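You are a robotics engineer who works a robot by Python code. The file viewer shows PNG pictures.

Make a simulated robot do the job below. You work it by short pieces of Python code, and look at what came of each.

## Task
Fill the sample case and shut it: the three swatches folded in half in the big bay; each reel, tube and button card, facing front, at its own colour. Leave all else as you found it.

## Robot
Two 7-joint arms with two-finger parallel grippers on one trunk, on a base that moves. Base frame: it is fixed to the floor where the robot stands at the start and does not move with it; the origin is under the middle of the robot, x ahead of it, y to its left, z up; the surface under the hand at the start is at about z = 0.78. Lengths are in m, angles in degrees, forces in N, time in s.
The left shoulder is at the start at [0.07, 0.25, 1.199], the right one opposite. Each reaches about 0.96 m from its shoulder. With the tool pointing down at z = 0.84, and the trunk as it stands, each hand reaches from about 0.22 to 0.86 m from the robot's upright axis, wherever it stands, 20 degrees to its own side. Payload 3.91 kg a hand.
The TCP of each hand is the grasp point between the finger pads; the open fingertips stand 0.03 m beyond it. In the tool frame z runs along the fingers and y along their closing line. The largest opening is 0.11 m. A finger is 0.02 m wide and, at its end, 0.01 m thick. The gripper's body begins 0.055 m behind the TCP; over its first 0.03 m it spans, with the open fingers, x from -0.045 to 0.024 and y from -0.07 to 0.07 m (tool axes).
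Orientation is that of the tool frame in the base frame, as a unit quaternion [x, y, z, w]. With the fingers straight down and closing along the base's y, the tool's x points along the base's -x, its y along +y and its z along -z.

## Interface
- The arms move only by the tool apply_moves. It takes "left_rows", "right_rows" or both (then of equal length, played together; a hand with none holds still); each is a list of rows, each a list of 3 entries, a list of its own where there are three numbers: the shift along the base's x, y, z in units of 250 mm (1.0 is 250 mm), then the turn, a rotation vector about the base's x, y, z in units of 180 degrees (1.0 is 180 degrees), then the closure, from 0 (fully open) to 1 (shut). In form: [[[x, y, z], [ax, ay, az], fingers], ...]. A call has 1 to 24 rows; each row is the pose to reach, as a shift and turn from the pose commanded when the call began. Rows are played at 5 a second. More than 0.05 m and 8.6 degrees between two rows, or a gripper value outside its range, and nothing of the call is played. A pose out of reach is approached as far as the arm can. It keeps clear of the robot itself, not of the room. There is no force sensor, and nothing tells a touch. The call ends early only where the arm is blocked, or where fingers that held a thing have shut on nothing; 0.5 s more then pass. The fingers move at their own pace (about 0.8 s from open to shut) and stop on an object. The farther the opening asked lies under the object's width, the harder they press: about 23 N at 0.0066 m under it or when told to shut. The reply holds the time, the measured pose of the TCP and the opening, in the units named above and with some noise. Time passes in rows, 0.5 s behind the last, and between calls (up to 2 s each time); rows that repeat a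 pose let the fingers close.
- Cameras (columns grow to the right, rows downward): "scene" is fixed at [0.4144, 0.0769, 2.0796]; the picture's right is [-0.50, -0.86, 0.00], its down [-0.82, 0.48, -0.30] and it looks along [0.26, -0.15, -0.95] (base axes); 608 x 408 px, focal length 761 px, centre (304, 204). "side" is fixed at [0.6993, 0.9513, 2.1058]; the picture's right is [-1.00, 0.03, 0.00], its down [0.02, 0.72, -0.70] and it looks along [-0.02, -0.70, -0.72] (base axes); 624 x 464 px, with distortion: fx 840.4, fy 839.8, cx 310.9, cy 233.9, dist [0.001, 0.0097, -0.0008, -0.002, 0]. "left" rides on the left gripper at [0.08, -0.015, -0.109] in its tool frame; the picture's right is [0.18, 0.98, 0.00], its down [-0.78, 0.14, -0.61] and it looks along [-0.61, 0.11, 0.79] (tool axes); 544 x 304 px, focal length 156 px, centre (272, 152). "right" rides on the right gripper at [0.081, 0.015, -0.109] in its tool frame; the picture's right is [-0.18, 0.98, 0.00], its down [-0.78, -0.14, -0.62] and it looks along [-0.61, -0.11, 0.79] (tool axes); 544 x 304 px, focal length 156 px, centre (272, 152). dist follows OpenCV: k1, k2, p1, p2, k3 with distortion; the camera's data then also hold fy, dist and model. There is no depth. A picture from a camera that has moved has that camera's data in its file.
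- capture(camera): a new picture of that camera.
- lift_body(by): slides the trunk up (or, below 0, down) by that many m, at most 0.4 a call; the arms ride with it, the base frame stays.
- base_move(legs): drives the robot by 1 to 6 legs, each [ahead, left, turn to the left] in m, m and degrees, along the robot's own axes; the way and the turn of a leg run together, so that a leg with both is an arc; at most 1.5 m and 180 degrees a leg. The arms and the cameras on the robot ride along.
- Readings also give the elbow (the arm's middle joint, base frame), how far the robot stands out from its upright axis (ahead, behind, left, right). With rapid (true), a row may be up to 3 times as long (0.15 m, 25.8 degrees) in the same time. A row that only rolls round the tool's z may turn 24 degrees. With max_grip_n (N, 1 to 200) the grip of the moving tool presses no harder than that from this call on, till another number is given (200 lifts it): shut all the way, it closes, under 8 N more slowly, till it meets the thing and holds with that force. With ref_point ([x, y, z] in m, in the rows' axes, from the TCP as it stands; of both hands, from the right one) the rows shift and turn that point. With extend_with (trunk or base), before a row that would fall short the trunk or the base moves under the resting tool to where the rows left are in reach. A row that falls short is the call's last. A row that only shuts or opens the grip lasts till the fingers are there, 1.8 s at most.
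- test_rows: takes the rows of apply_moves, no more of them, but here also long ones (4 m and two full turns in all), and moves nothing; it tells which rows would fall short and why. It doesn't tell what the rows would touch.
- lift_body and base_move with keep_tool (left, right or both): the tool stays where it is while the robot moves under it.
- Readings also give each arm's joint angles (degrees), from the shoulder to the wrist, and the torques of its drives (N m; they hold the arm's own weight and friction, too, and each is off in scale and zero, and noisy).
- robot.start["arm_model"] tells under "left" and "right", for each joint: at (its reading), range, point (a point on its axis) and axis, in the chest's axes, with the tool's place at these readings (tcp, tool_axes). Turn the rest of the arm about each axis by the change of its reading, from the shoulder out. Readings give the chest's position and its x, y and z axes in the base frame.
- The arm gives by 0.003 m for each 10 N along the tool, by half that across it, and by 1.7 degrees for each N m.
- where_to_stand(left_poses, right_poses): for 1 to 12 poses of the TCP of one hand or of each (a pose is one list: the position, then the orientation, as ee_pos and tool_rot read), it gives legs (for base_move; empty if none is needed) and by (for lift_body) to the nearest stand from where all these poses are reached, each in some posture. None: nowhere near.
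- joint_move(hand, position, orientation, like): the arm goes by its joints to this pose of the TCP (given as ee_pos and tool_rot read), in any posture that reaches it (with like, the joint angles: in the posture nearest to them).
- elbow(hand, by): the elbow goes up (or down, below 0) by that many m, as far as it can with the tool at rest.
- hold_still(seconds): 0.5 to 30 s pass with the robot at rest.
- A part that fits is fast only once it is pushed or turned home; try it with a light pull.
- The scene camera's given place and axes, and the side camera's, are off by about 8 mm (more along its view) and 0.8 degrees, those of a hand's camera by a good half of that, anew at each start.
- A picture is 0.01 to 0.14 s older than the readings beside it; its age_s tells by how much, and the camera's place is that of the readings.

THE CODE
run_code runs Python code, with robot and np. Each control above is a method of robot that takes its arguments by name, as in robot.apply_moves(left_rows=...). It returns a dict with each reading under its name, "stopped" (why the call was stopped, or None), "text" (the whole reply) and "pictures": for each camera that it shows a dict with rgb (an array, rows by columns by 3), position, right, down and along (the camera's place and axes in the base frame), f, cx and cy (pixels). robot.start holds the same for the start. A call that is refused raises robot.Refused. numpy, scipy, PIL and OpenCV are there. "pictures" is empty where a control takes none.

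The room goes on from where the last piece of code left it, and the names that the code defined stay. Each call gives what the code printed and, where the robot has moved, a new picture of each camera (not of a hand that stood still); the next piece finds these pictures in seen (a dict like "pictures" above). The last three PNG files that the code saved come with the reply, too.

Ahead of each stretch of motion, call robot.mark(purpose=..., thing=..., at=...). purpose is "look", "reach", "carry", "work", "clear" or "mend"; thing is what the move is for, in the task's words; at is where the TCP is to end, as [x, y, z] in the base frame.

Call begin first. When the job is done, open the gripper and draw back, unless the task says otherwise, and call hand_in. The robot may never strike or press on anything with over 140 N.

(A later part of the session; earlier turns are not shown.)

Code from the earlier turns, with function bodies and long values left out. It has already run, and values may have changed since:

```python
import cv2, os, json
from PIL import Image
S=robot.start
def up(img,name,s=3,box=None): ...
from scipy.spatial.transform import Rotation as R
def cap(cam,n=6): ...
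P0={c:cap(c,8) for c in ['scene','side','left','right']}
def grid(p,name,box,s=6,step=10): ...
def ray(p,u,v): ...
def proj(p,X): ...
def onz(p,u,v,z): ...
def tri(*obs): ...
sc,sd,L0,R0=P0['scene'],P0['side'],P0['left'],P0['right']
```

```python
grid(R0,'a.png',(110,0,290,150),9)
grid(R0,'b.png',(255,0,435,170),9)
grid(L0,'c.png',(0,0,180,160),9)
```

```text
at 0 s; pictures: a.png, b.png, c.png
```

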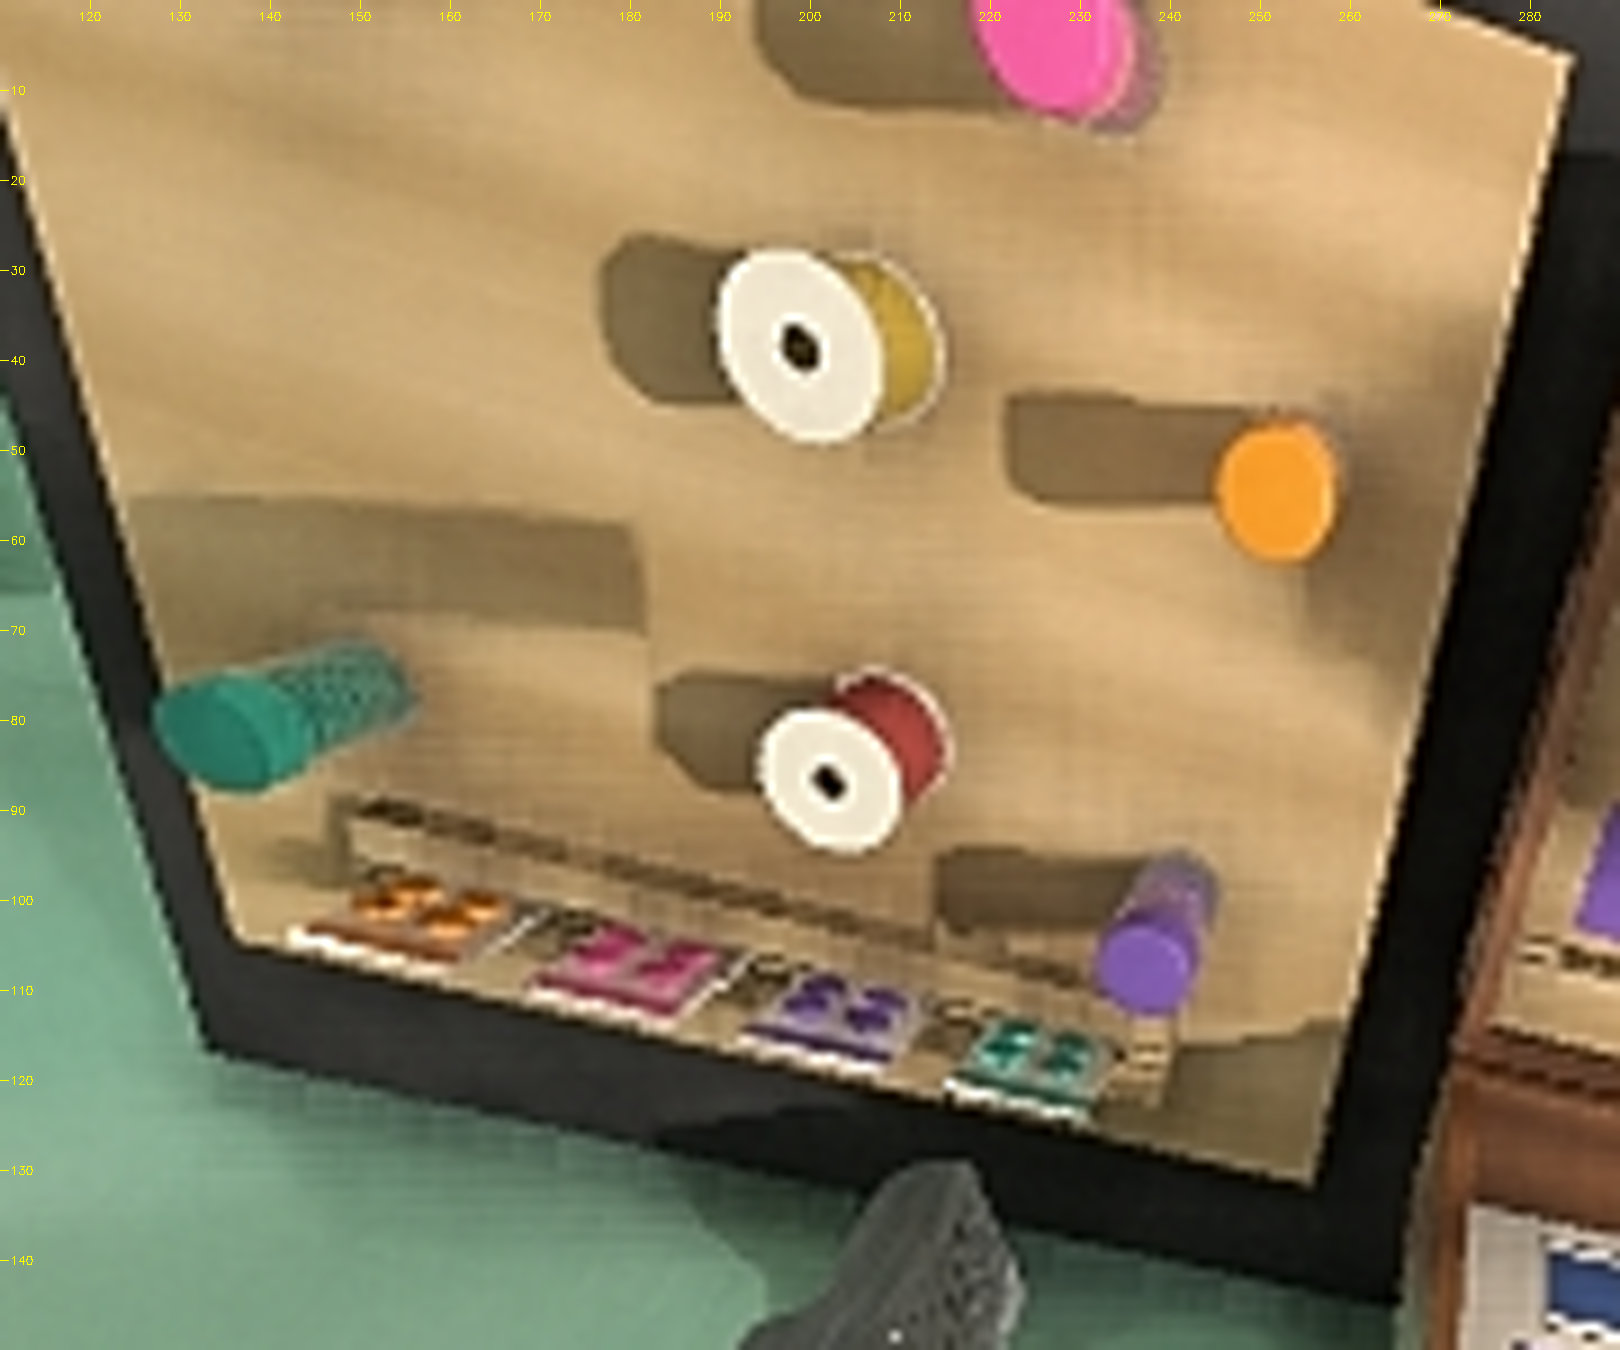

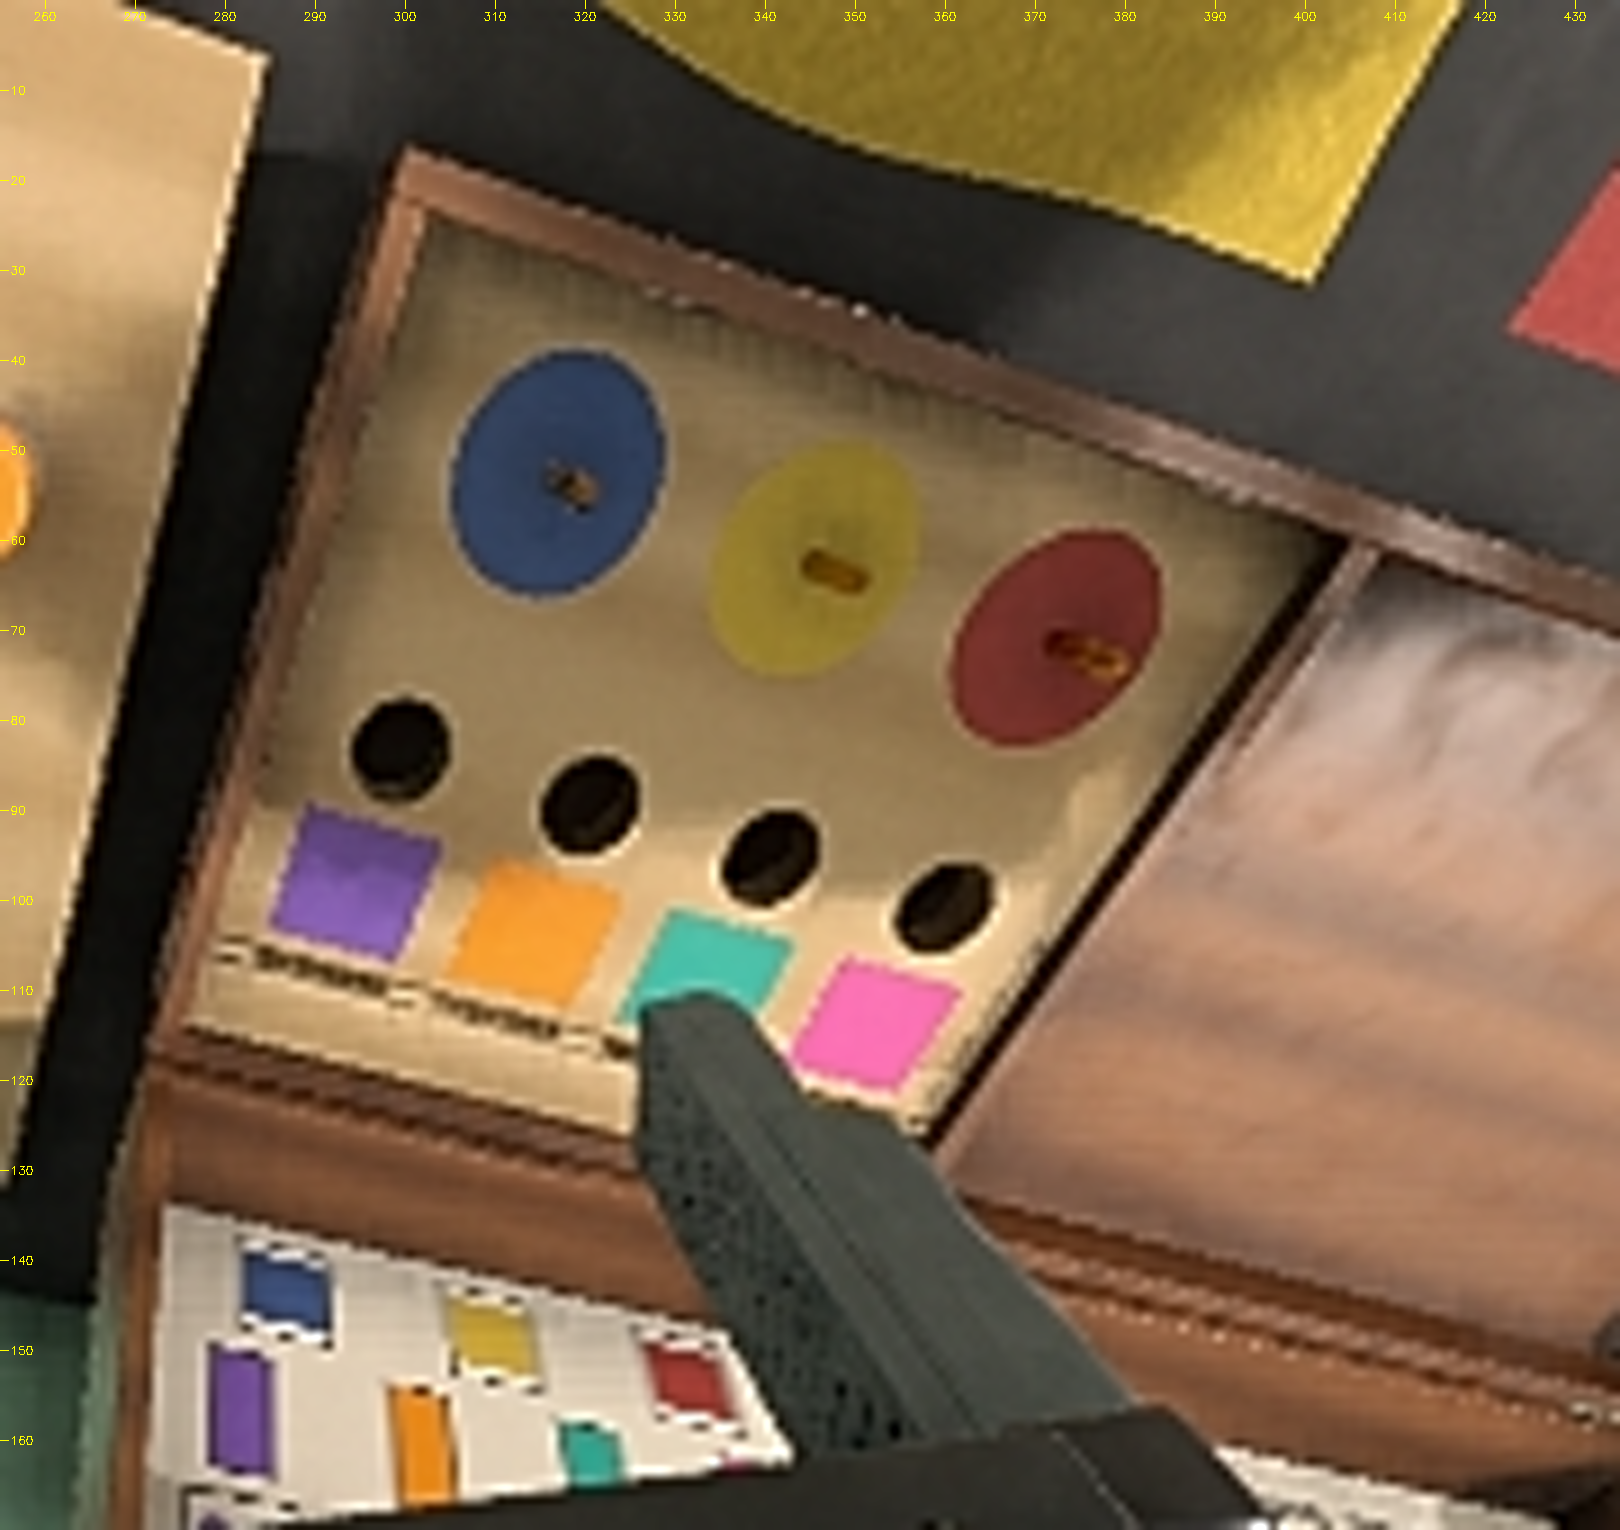

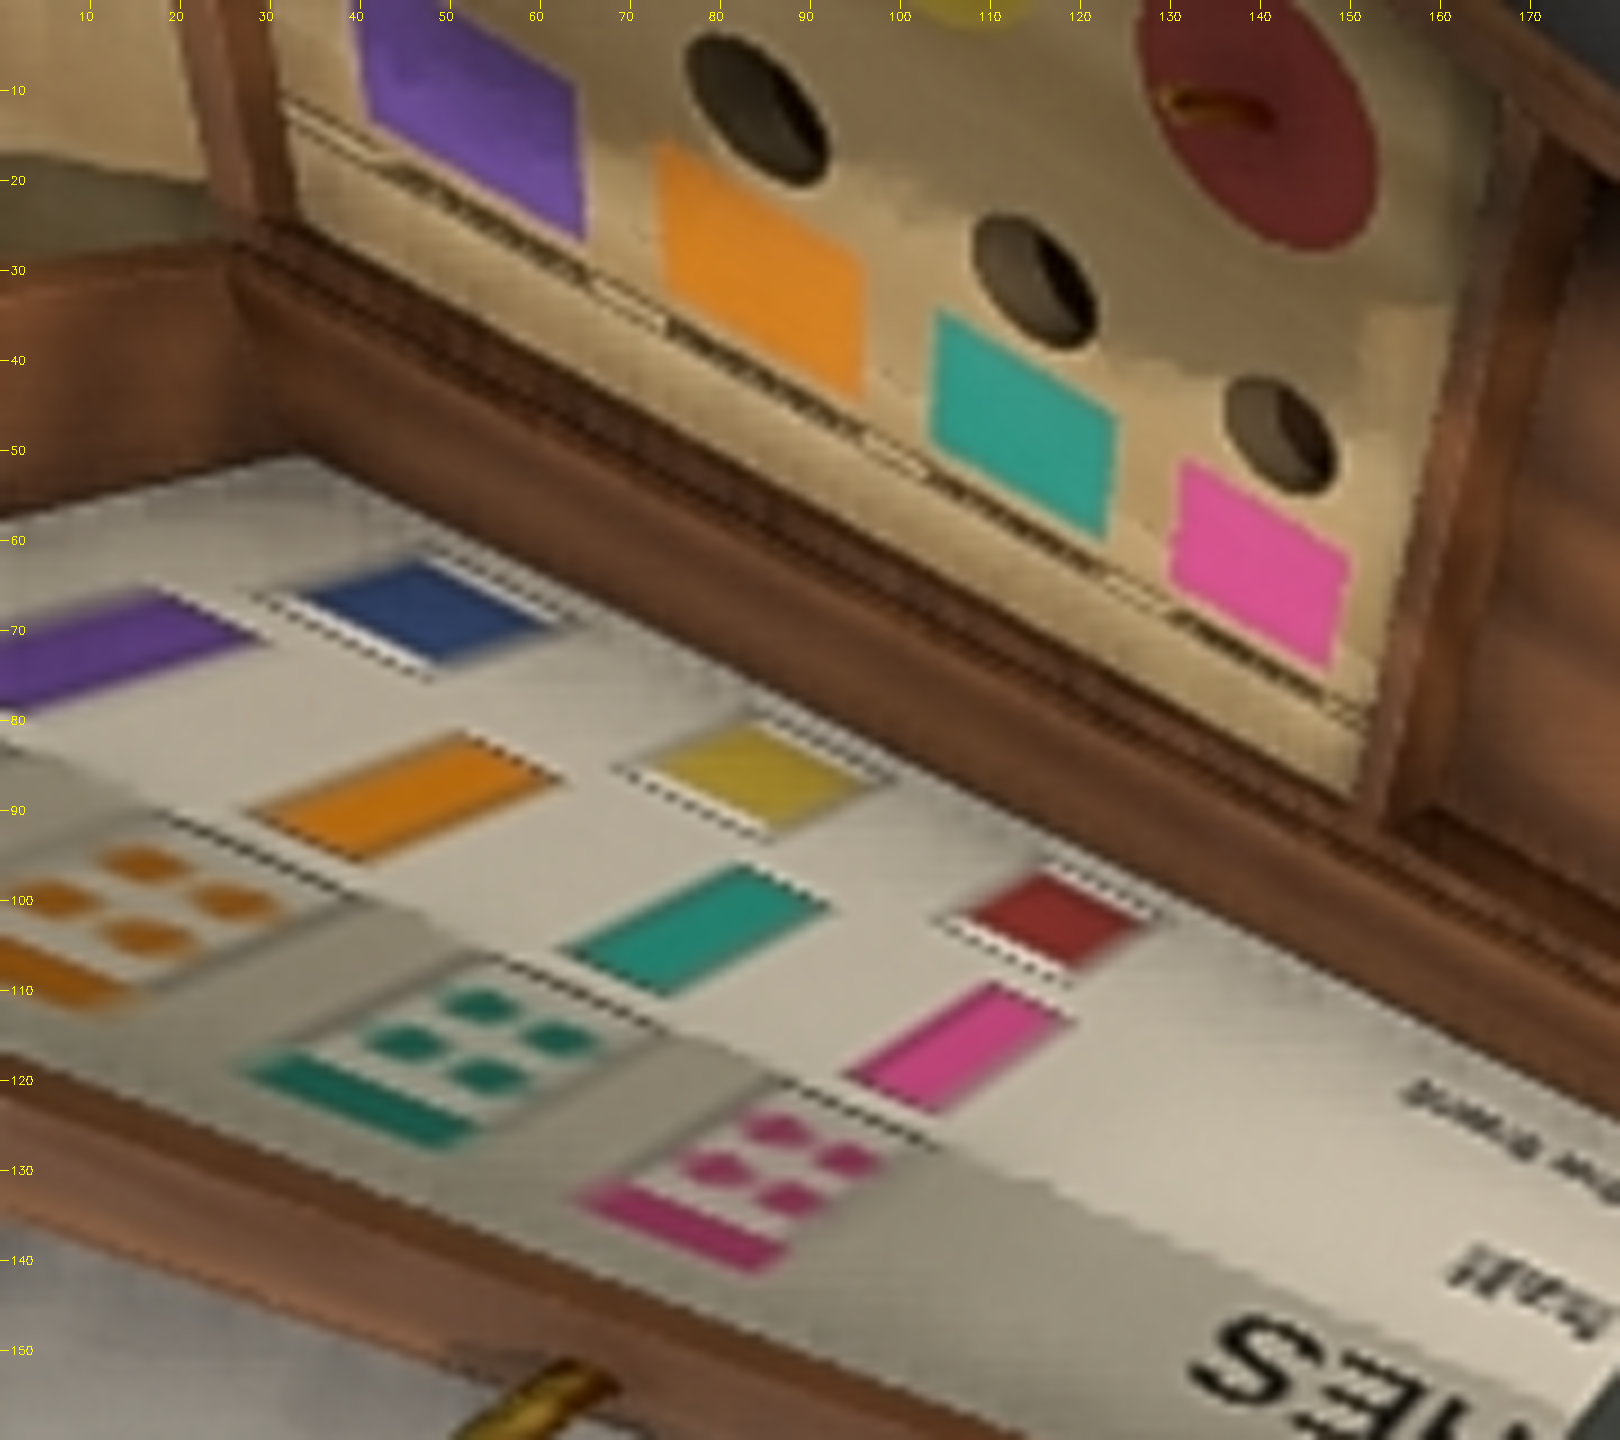

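```python
def toolR(q): return R.from_quat(q).as_matrix()
def fingerpts(gap):
    pts=[]
    for s in (-1,1):
        for x in (-0.01,0.01):
            for t in (0,0.01):
                pts.append([x,s*(gap/2+t),0.03])
    return np.array(pts)
def mark(p,uvs,box,name,s=8,col=(255,0,0),step=10):
    grid(p,name,box,s,step)
    im=np.array(Image.open(name))
    for u,v in uvs:
        X=int(round((u-box[0])*s)); Y=int(round((v-box[1])*s))
        cv2.drawMarker(im,(X,Y),col,cv2.MARKER_CROSS,9,1)
    Image.fromarray(im).save(name)
    return im
FR=np.array(S['right_ee_pos'])+fingerpts(0.11)@toolR(S['right_tool_rot']).T
FL=np.array(S['left_ee_pos'])+fingerpts(0.11)@toolR(S['left_tool_rot']).T
a=mark(R0,proj(R0,FR),(160,95,410,215),'a.png',7)
b=mark(L0,proj(L0,FL),(150,100,400,220),'b.png',7)
Image.fromarray(np.vstack([a,b])).save('a.png')
ims=[mark(sc,proj(sc,FR),(420,215,490,285),'b.png',10),mark(sc,proj(sc,FL),(125,295,195,365),'b.png',10),mark(sd,proj(sd,FR),(345,125,415,195),'b.png',10),mark(sd,proj(sd,FL),(310,335,380,405),'b.png',10)]
Image.fromarray(np.vstack([np.hstack(ims[:2]),np.hstack(ims[2:])])).save('b.png')
```

```text
at 0 s; pictures: a.png, b.png
```

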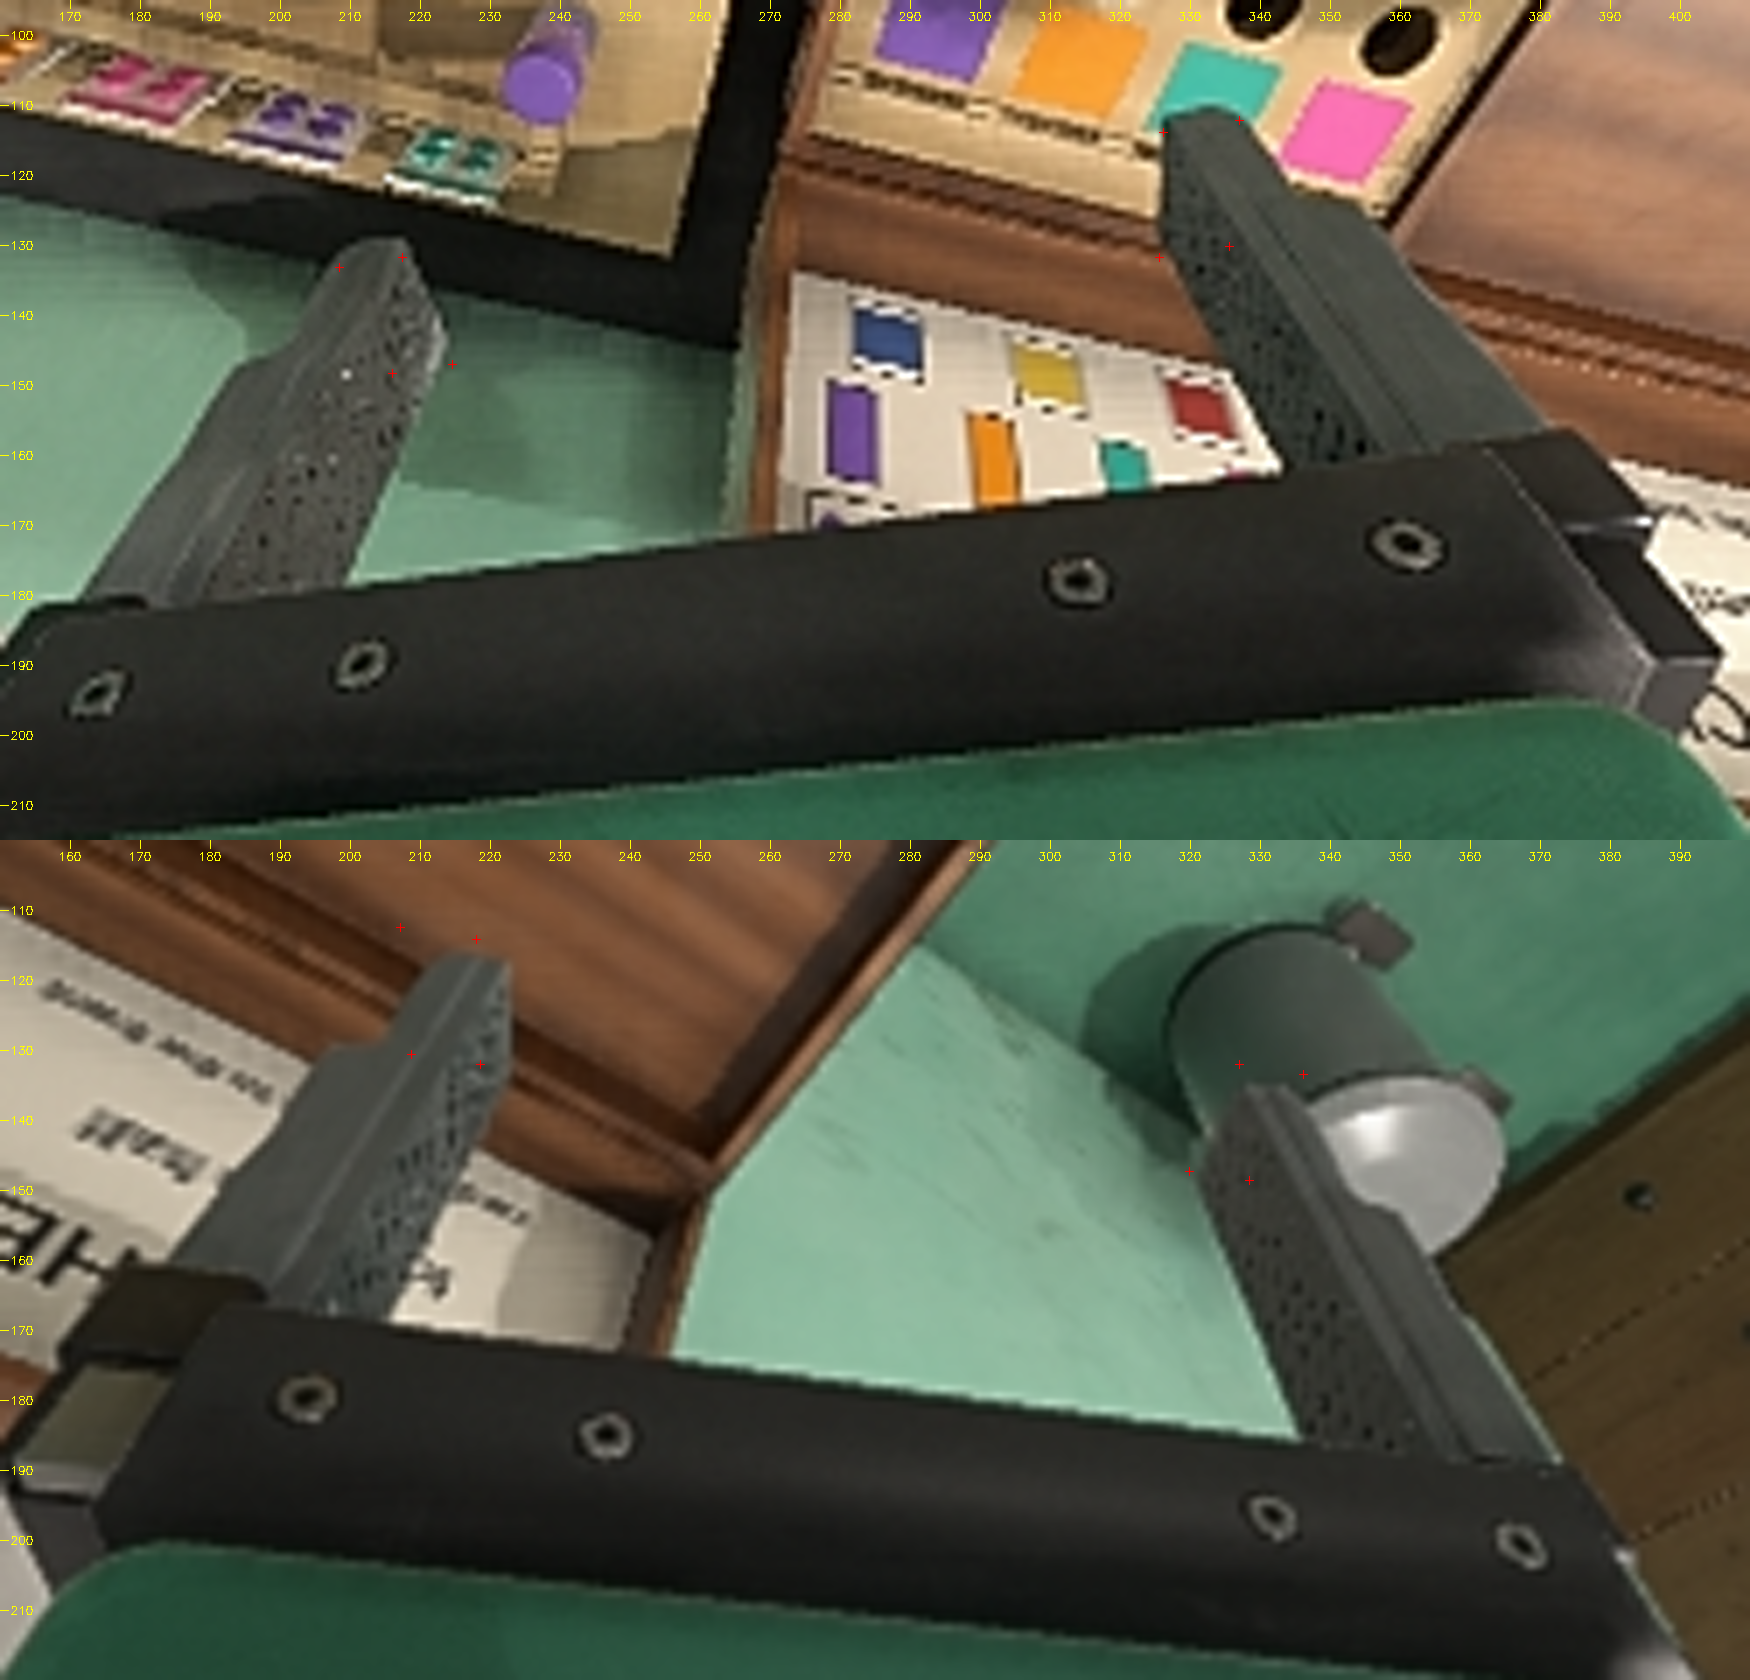

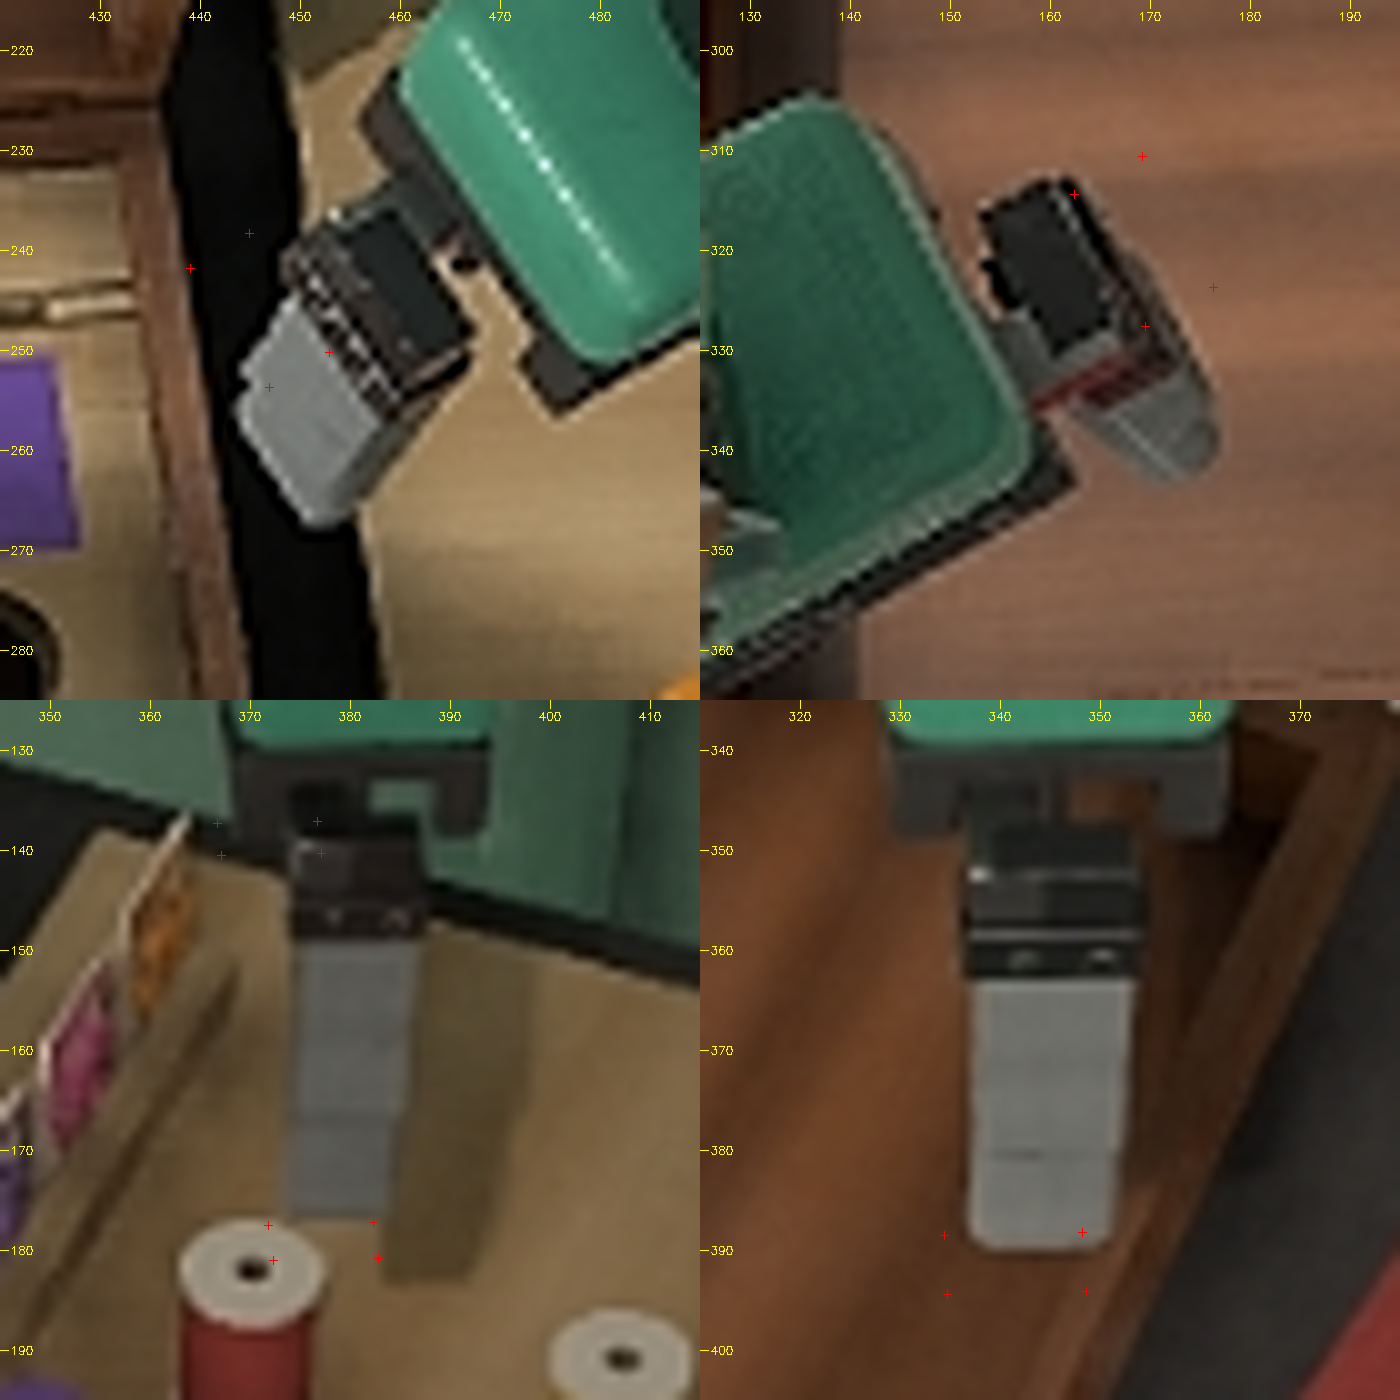

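```python
from scipy.optimize import least_squares
# ---- views: picture + tool pose
def mkview(p,cam,rd=None):
    v=dict(p); v['cam']=cam
    if cam in('left','right'):
        v['tp']=np.array(rd[cam+'_ee_pos'],float); v['tR']=toolR(rd[cam+'_tool_rot'])
    return v
V={'sc':mkview(sc,'scene'),'sd':mkview(sd,'side'),'L0':mkview(L0,'left',S),'R0':mkview(R0,'right',S)}
for n in('L0','R0'):
    v=V[n]; print(n,v['tR'].T@(v['position']-v['tp']),v['tR'].T@v['right'],v['tR'].T@v['down'],v['tR'].T@v['along'])
for i in range(3):
    r=robot.capture(camera='right'); print(r.keys()); print(r['pictures']['right']['position'],r['pictures']['right']['along'])
grid(sc,'a.png',(70,120,290,408),5)
grid(sd,'b.png',(420,160,624,400),6)
grid(sd,'c.png',(135,230,440,464),5)
```

```text
L0 [ 0.081  -0.0157 -0.1092] [ 0.1783  0.984  -0.0009] [-0.7756  0.14   -0.6154] [-0.6055  0.1104  0.7881]
R0 [ 0.0813  0.0152 -0.1096] [-0.1785  0.984  -0.0005] [-0.7745 -0.1407 -0.6167] [-0.6069 -0.1097  0.7872]
dict_keys(['stopped', 'text', 'taken', 'pictures'])
[ 0.4607 -0.2741  1.1803] [ 0.6078 -0.1048 -0.7872]
dict_keys(['stopped', 'text', 'taken', 'pictures'])
[ 0.4607 -0.2741  1.1803] [ 0.6078 -0.1048 -0.7872]
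dict_keys(['stopped', 'text', 'taken', 'pictures'])
[ 0.4607 -0.2741  1.1803] [ 0.6078 -0.1048 -0.7872]
at 0 s; pictures: a.png, b.png, c.png
```

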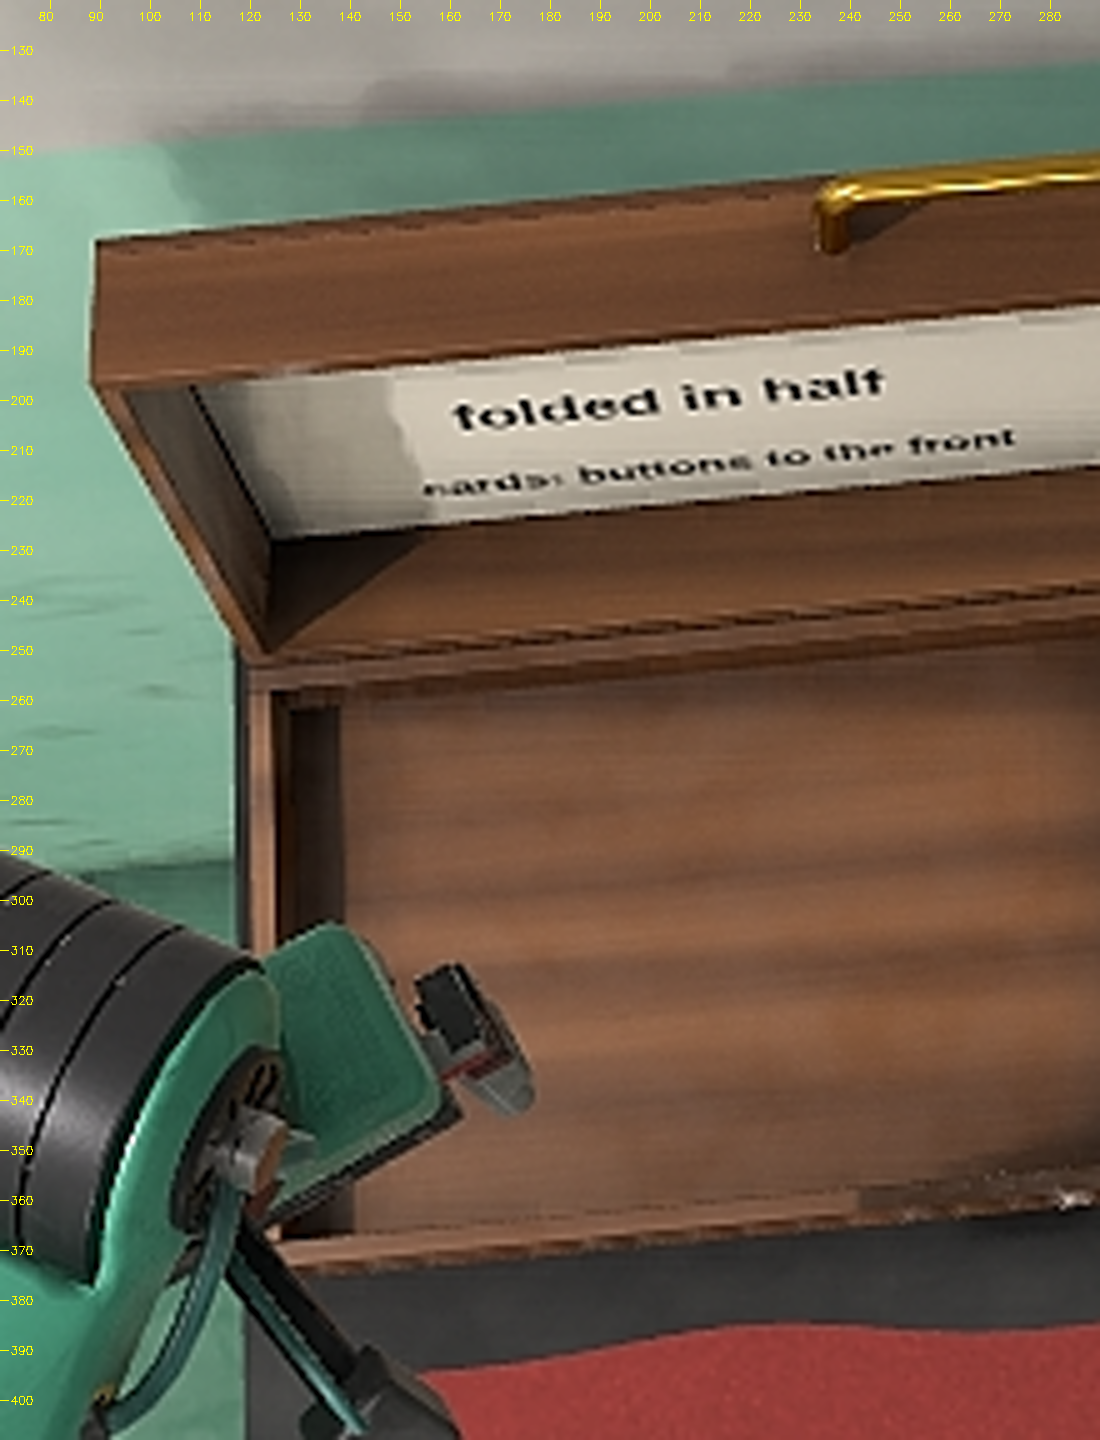

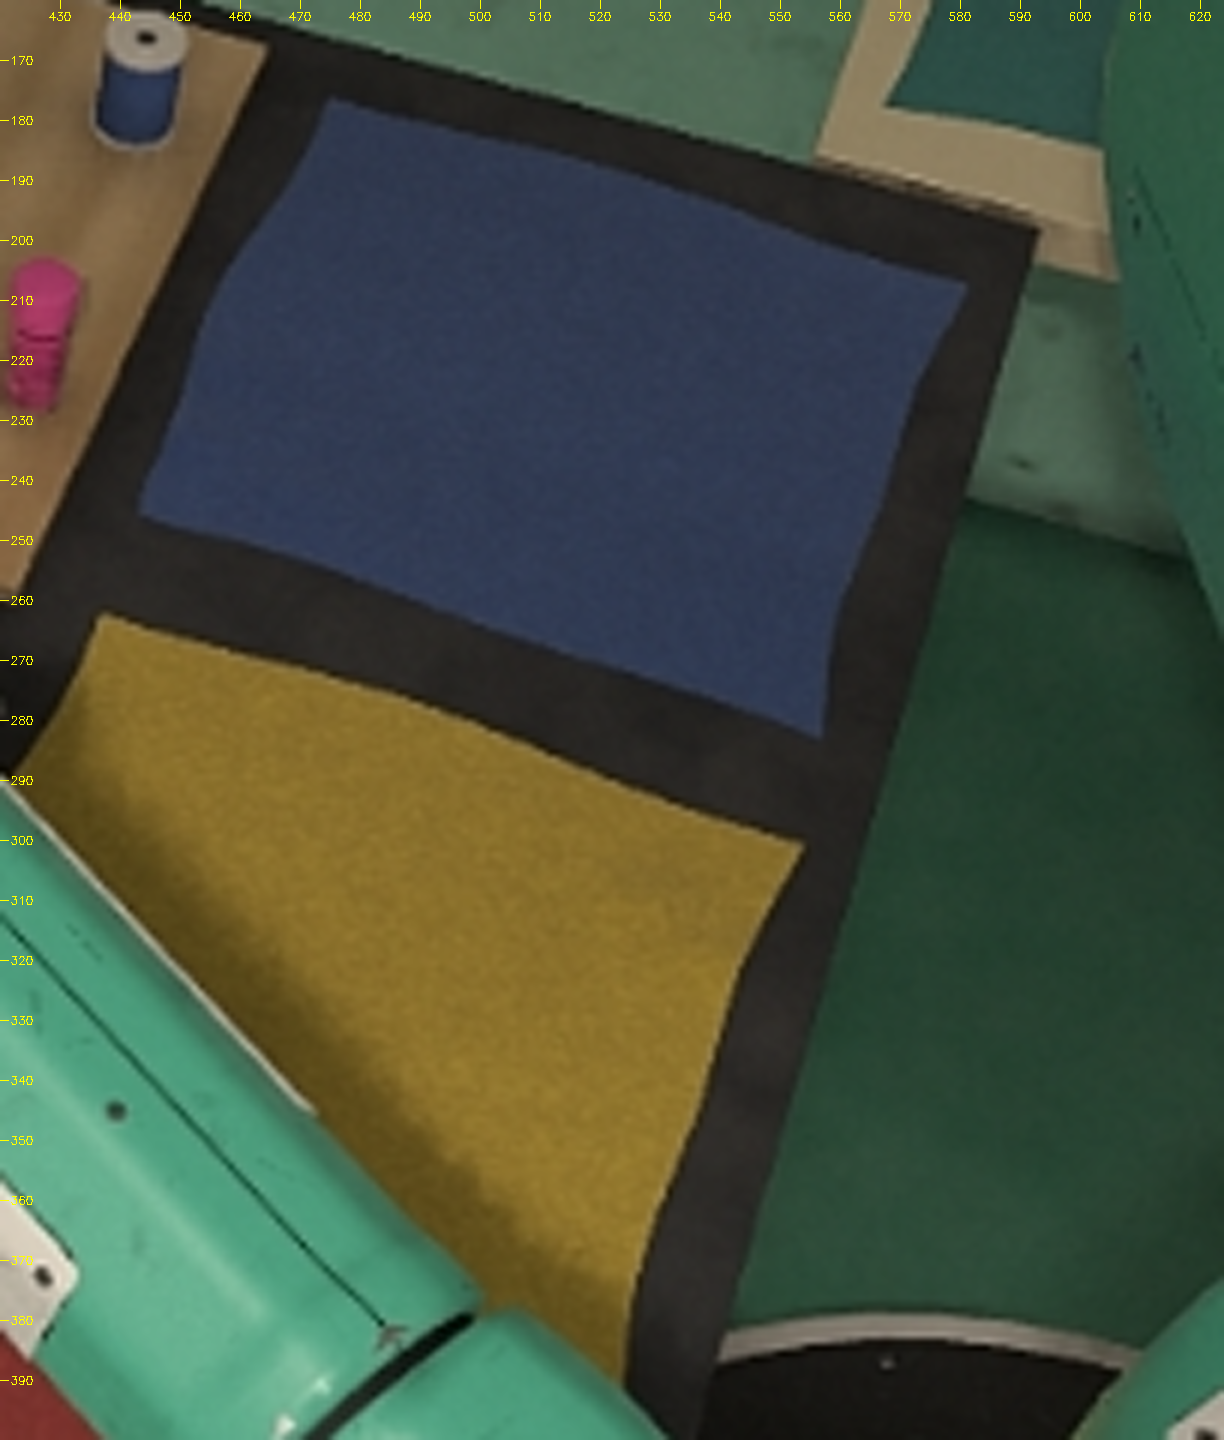

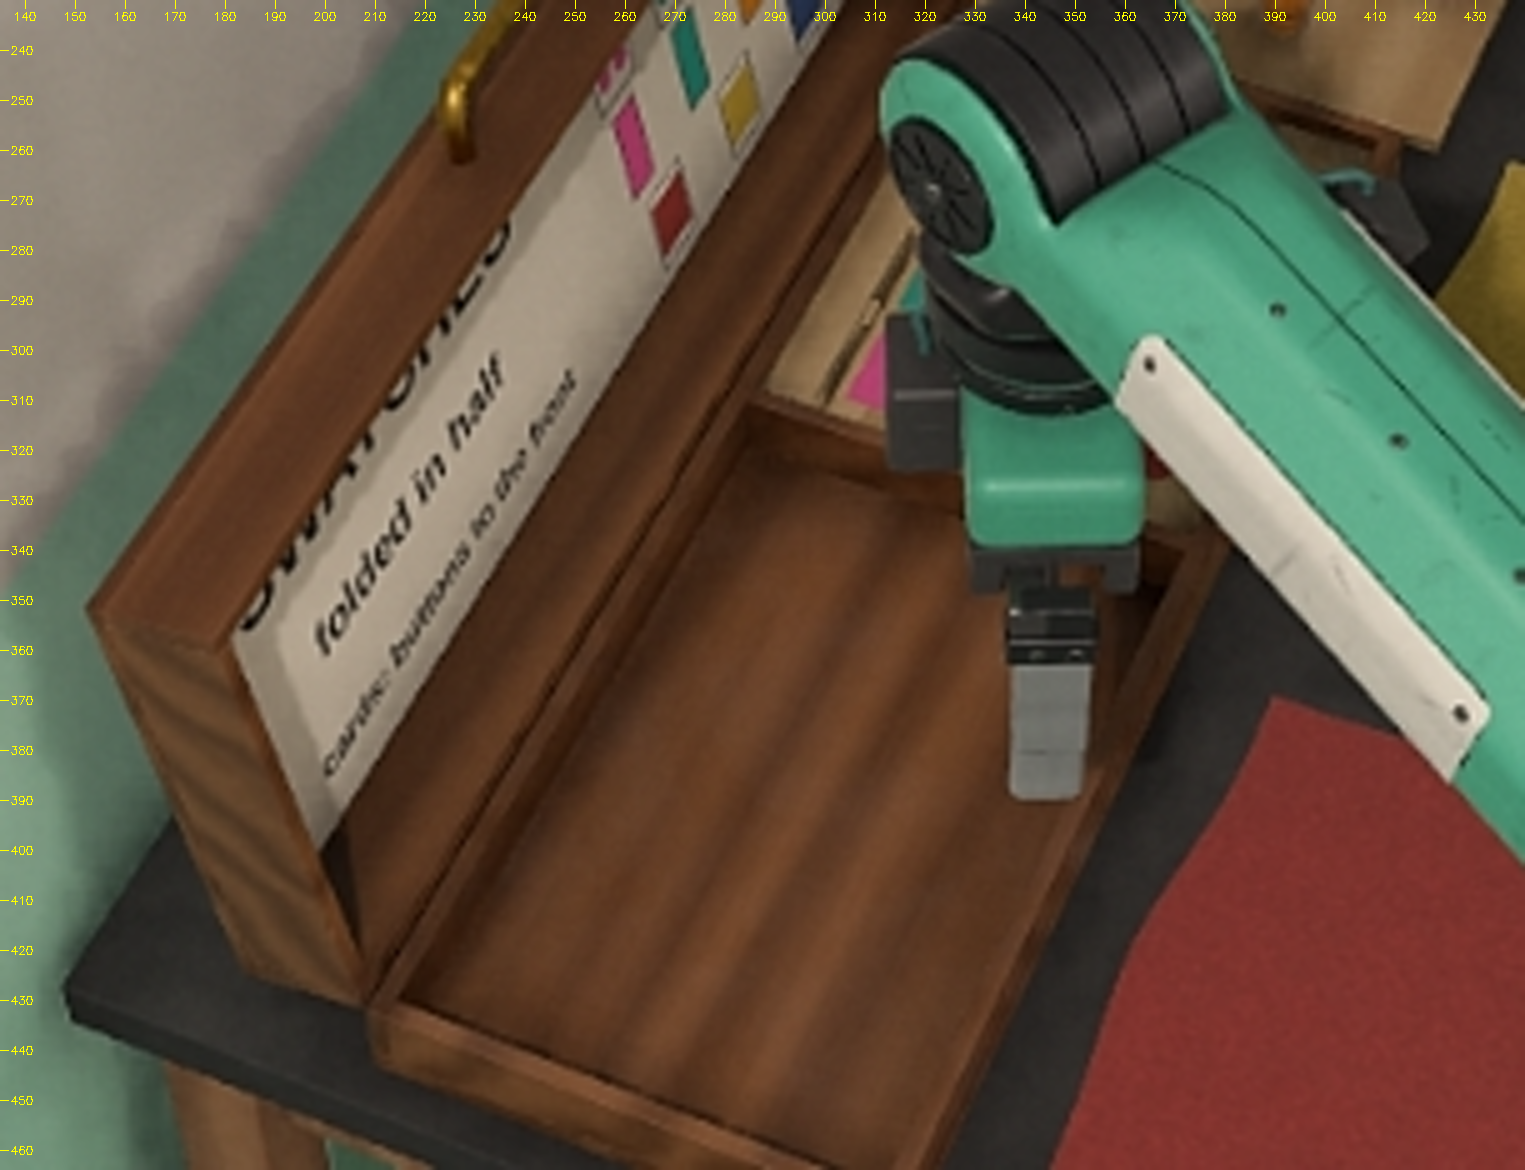

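```python
def blob(p,u,v,rad=14,tol=None):
    # sub-pixel centroid of the colour patch at (u,v)
    s=6; x0=int(u-rad); y0=int(v-rad); H,W=p['rgb'].shape[:2]
    x0=max(x0,0); y0=max(y0,0)
    im=cv2.resize(p['rgb'][y0:y0+2*rad,x0:x0+2*rad],None,fx=s,fy=s,interpolation=cv2.INTER_LINEAR).astype(float)
    iu,iv=int((u-x0)*s),int((v-y0)*s)
    ch=im/(im.sum(2,keepdims=True)+30)
    c=np.median(ch[iv-6:iv+7,iu-6:iu+7].reshape(-1,3),0)
    d=np.linalg.norm(ch-c,axis=2)
    if tol is None: tol=0.5*np.median(d[d>0.5*np.percentile(d,80)])
    n,lab=cv2.connectedComponents((d<tol).astype(np.uint8)); m=lab==lab[iv,iu]
    ys,xs=np.nonzero(m)
    return x0+(xs.mean()+.5)/s,y0+(ys.mean()+.5)/s,m.sum()/s/s
OBS=[]  # (view, name, u, v, sigma)
def ob(v,n,u,w,s=0.5): OBS.append((v,n,u,w,s))
for vn,lst in {'sc':[('sqP',324,269),('sqT',355,266),('sqO',385,263),('sqV',416,261),('lP',318,188),('lT',349.5,186),('lO',381,183),('lV',413,180),('lR',325,202),('lY',364,199),('lB',402,196)],
               'R0':[('sqP',352,114),('sqO',314,104),('sqV',294,98),('lV',282,156),('lR',331,153),('lY',309.5,148),('lB',287,143.5)],
               'L0':[('sqP',140,62),('sqT',114,47),('sqO',85,30),('lP',106,116),('lT',77,103),('lO',45,88.5),('lR',117,102),('lY',84,86),('lB',47,68)],
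               'sd':[('lP',261.5,259),('lT',273,242),('lO',284,224),('lV',294,208),('lR',269,273),('lY',283,251),('lB',296,231)]}.items():
    for n,u,w in lst:
        b=blob(V[vn],u,w,22 if vn=='L0' else 15); print(vn,n,u,w,np.round(b,1))
        if np.hypot(b[0]-u,b[1]-w)<1.5: ob(vn,n,b[0],b[1],0.4)
```

```text
sc sqP 324 269 [324.  269.5 436.2]
sc sqT 355 266 [354.6 266.7 415.8]
sc sqO 385 263 [385.2 263.8 429.3]
sc sqV 416 261 [415.6 261.1 422.9]
sc lP 318 188 [318.1 188.6 130.6]
sc lT 349.5 186 [349.8 185.8 123.9]
sc lO 381 183 [381.5 183.  128.9]
sc lV 413 180 [413.  180.2 124. ]
sc lR 325 202 [325.9 202.4  97.1]
sc lY 364 199 [363.7 199.1 101. ]
sc lB 402 196 [402.1 195.7  99.7]
R0 sqP 352 114 [351.9 114.  175.9]
R0 sqO 314 104 [314.2 103.6 205.3]
R0 sqV 294 98 [294.3  98.3 212.9]
R0 lV 282 156 [281.8 157.   80.1]
R0 lR 331 153 [331.5 153.5  45.8]
R0 lY 309.5 148 [309.7 148.7  50.1]
R0 lB 287 143.5 [286.8 143.5  53.9]
L0 sqP 140 62 [139.7  62.9 261. ]
L0 sqT 114 47 [113.5  47.4 280.9]
L0 sqO 85 30 [ 84.5  30.2 354.8]
L0 lP 106 116 [106.2 116.4 141.8]
L0 lT 77 103 [ 77.4 103.4 154.4]
L0 lO 45 88.5 [ 45.4  88.9 189.1]
L0 lR 117 102 [117.2 102.2  88.6]
L0 lY 84 86 [ 84.5  86.2 115.9]
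L0 lB 47 68 [ 47.3  67.9 137.2]
sd lP 261.5 259 [261.7 259.3  79.1]
sd lT 273 242 [273.1 241.6  66.1]
sd lO 284 224 [284.  224.7  67.8]
sd lV 294 208 [294.4 208.3  62.3]
sd lR 269 273 [269.4 272.8  60. ]
sd lY 283 251 [283.  251.   58.4]
sd lB 296 231 [296.  230.3  52.5]
at 0 s; pictures: none, as the robot has not moved
```

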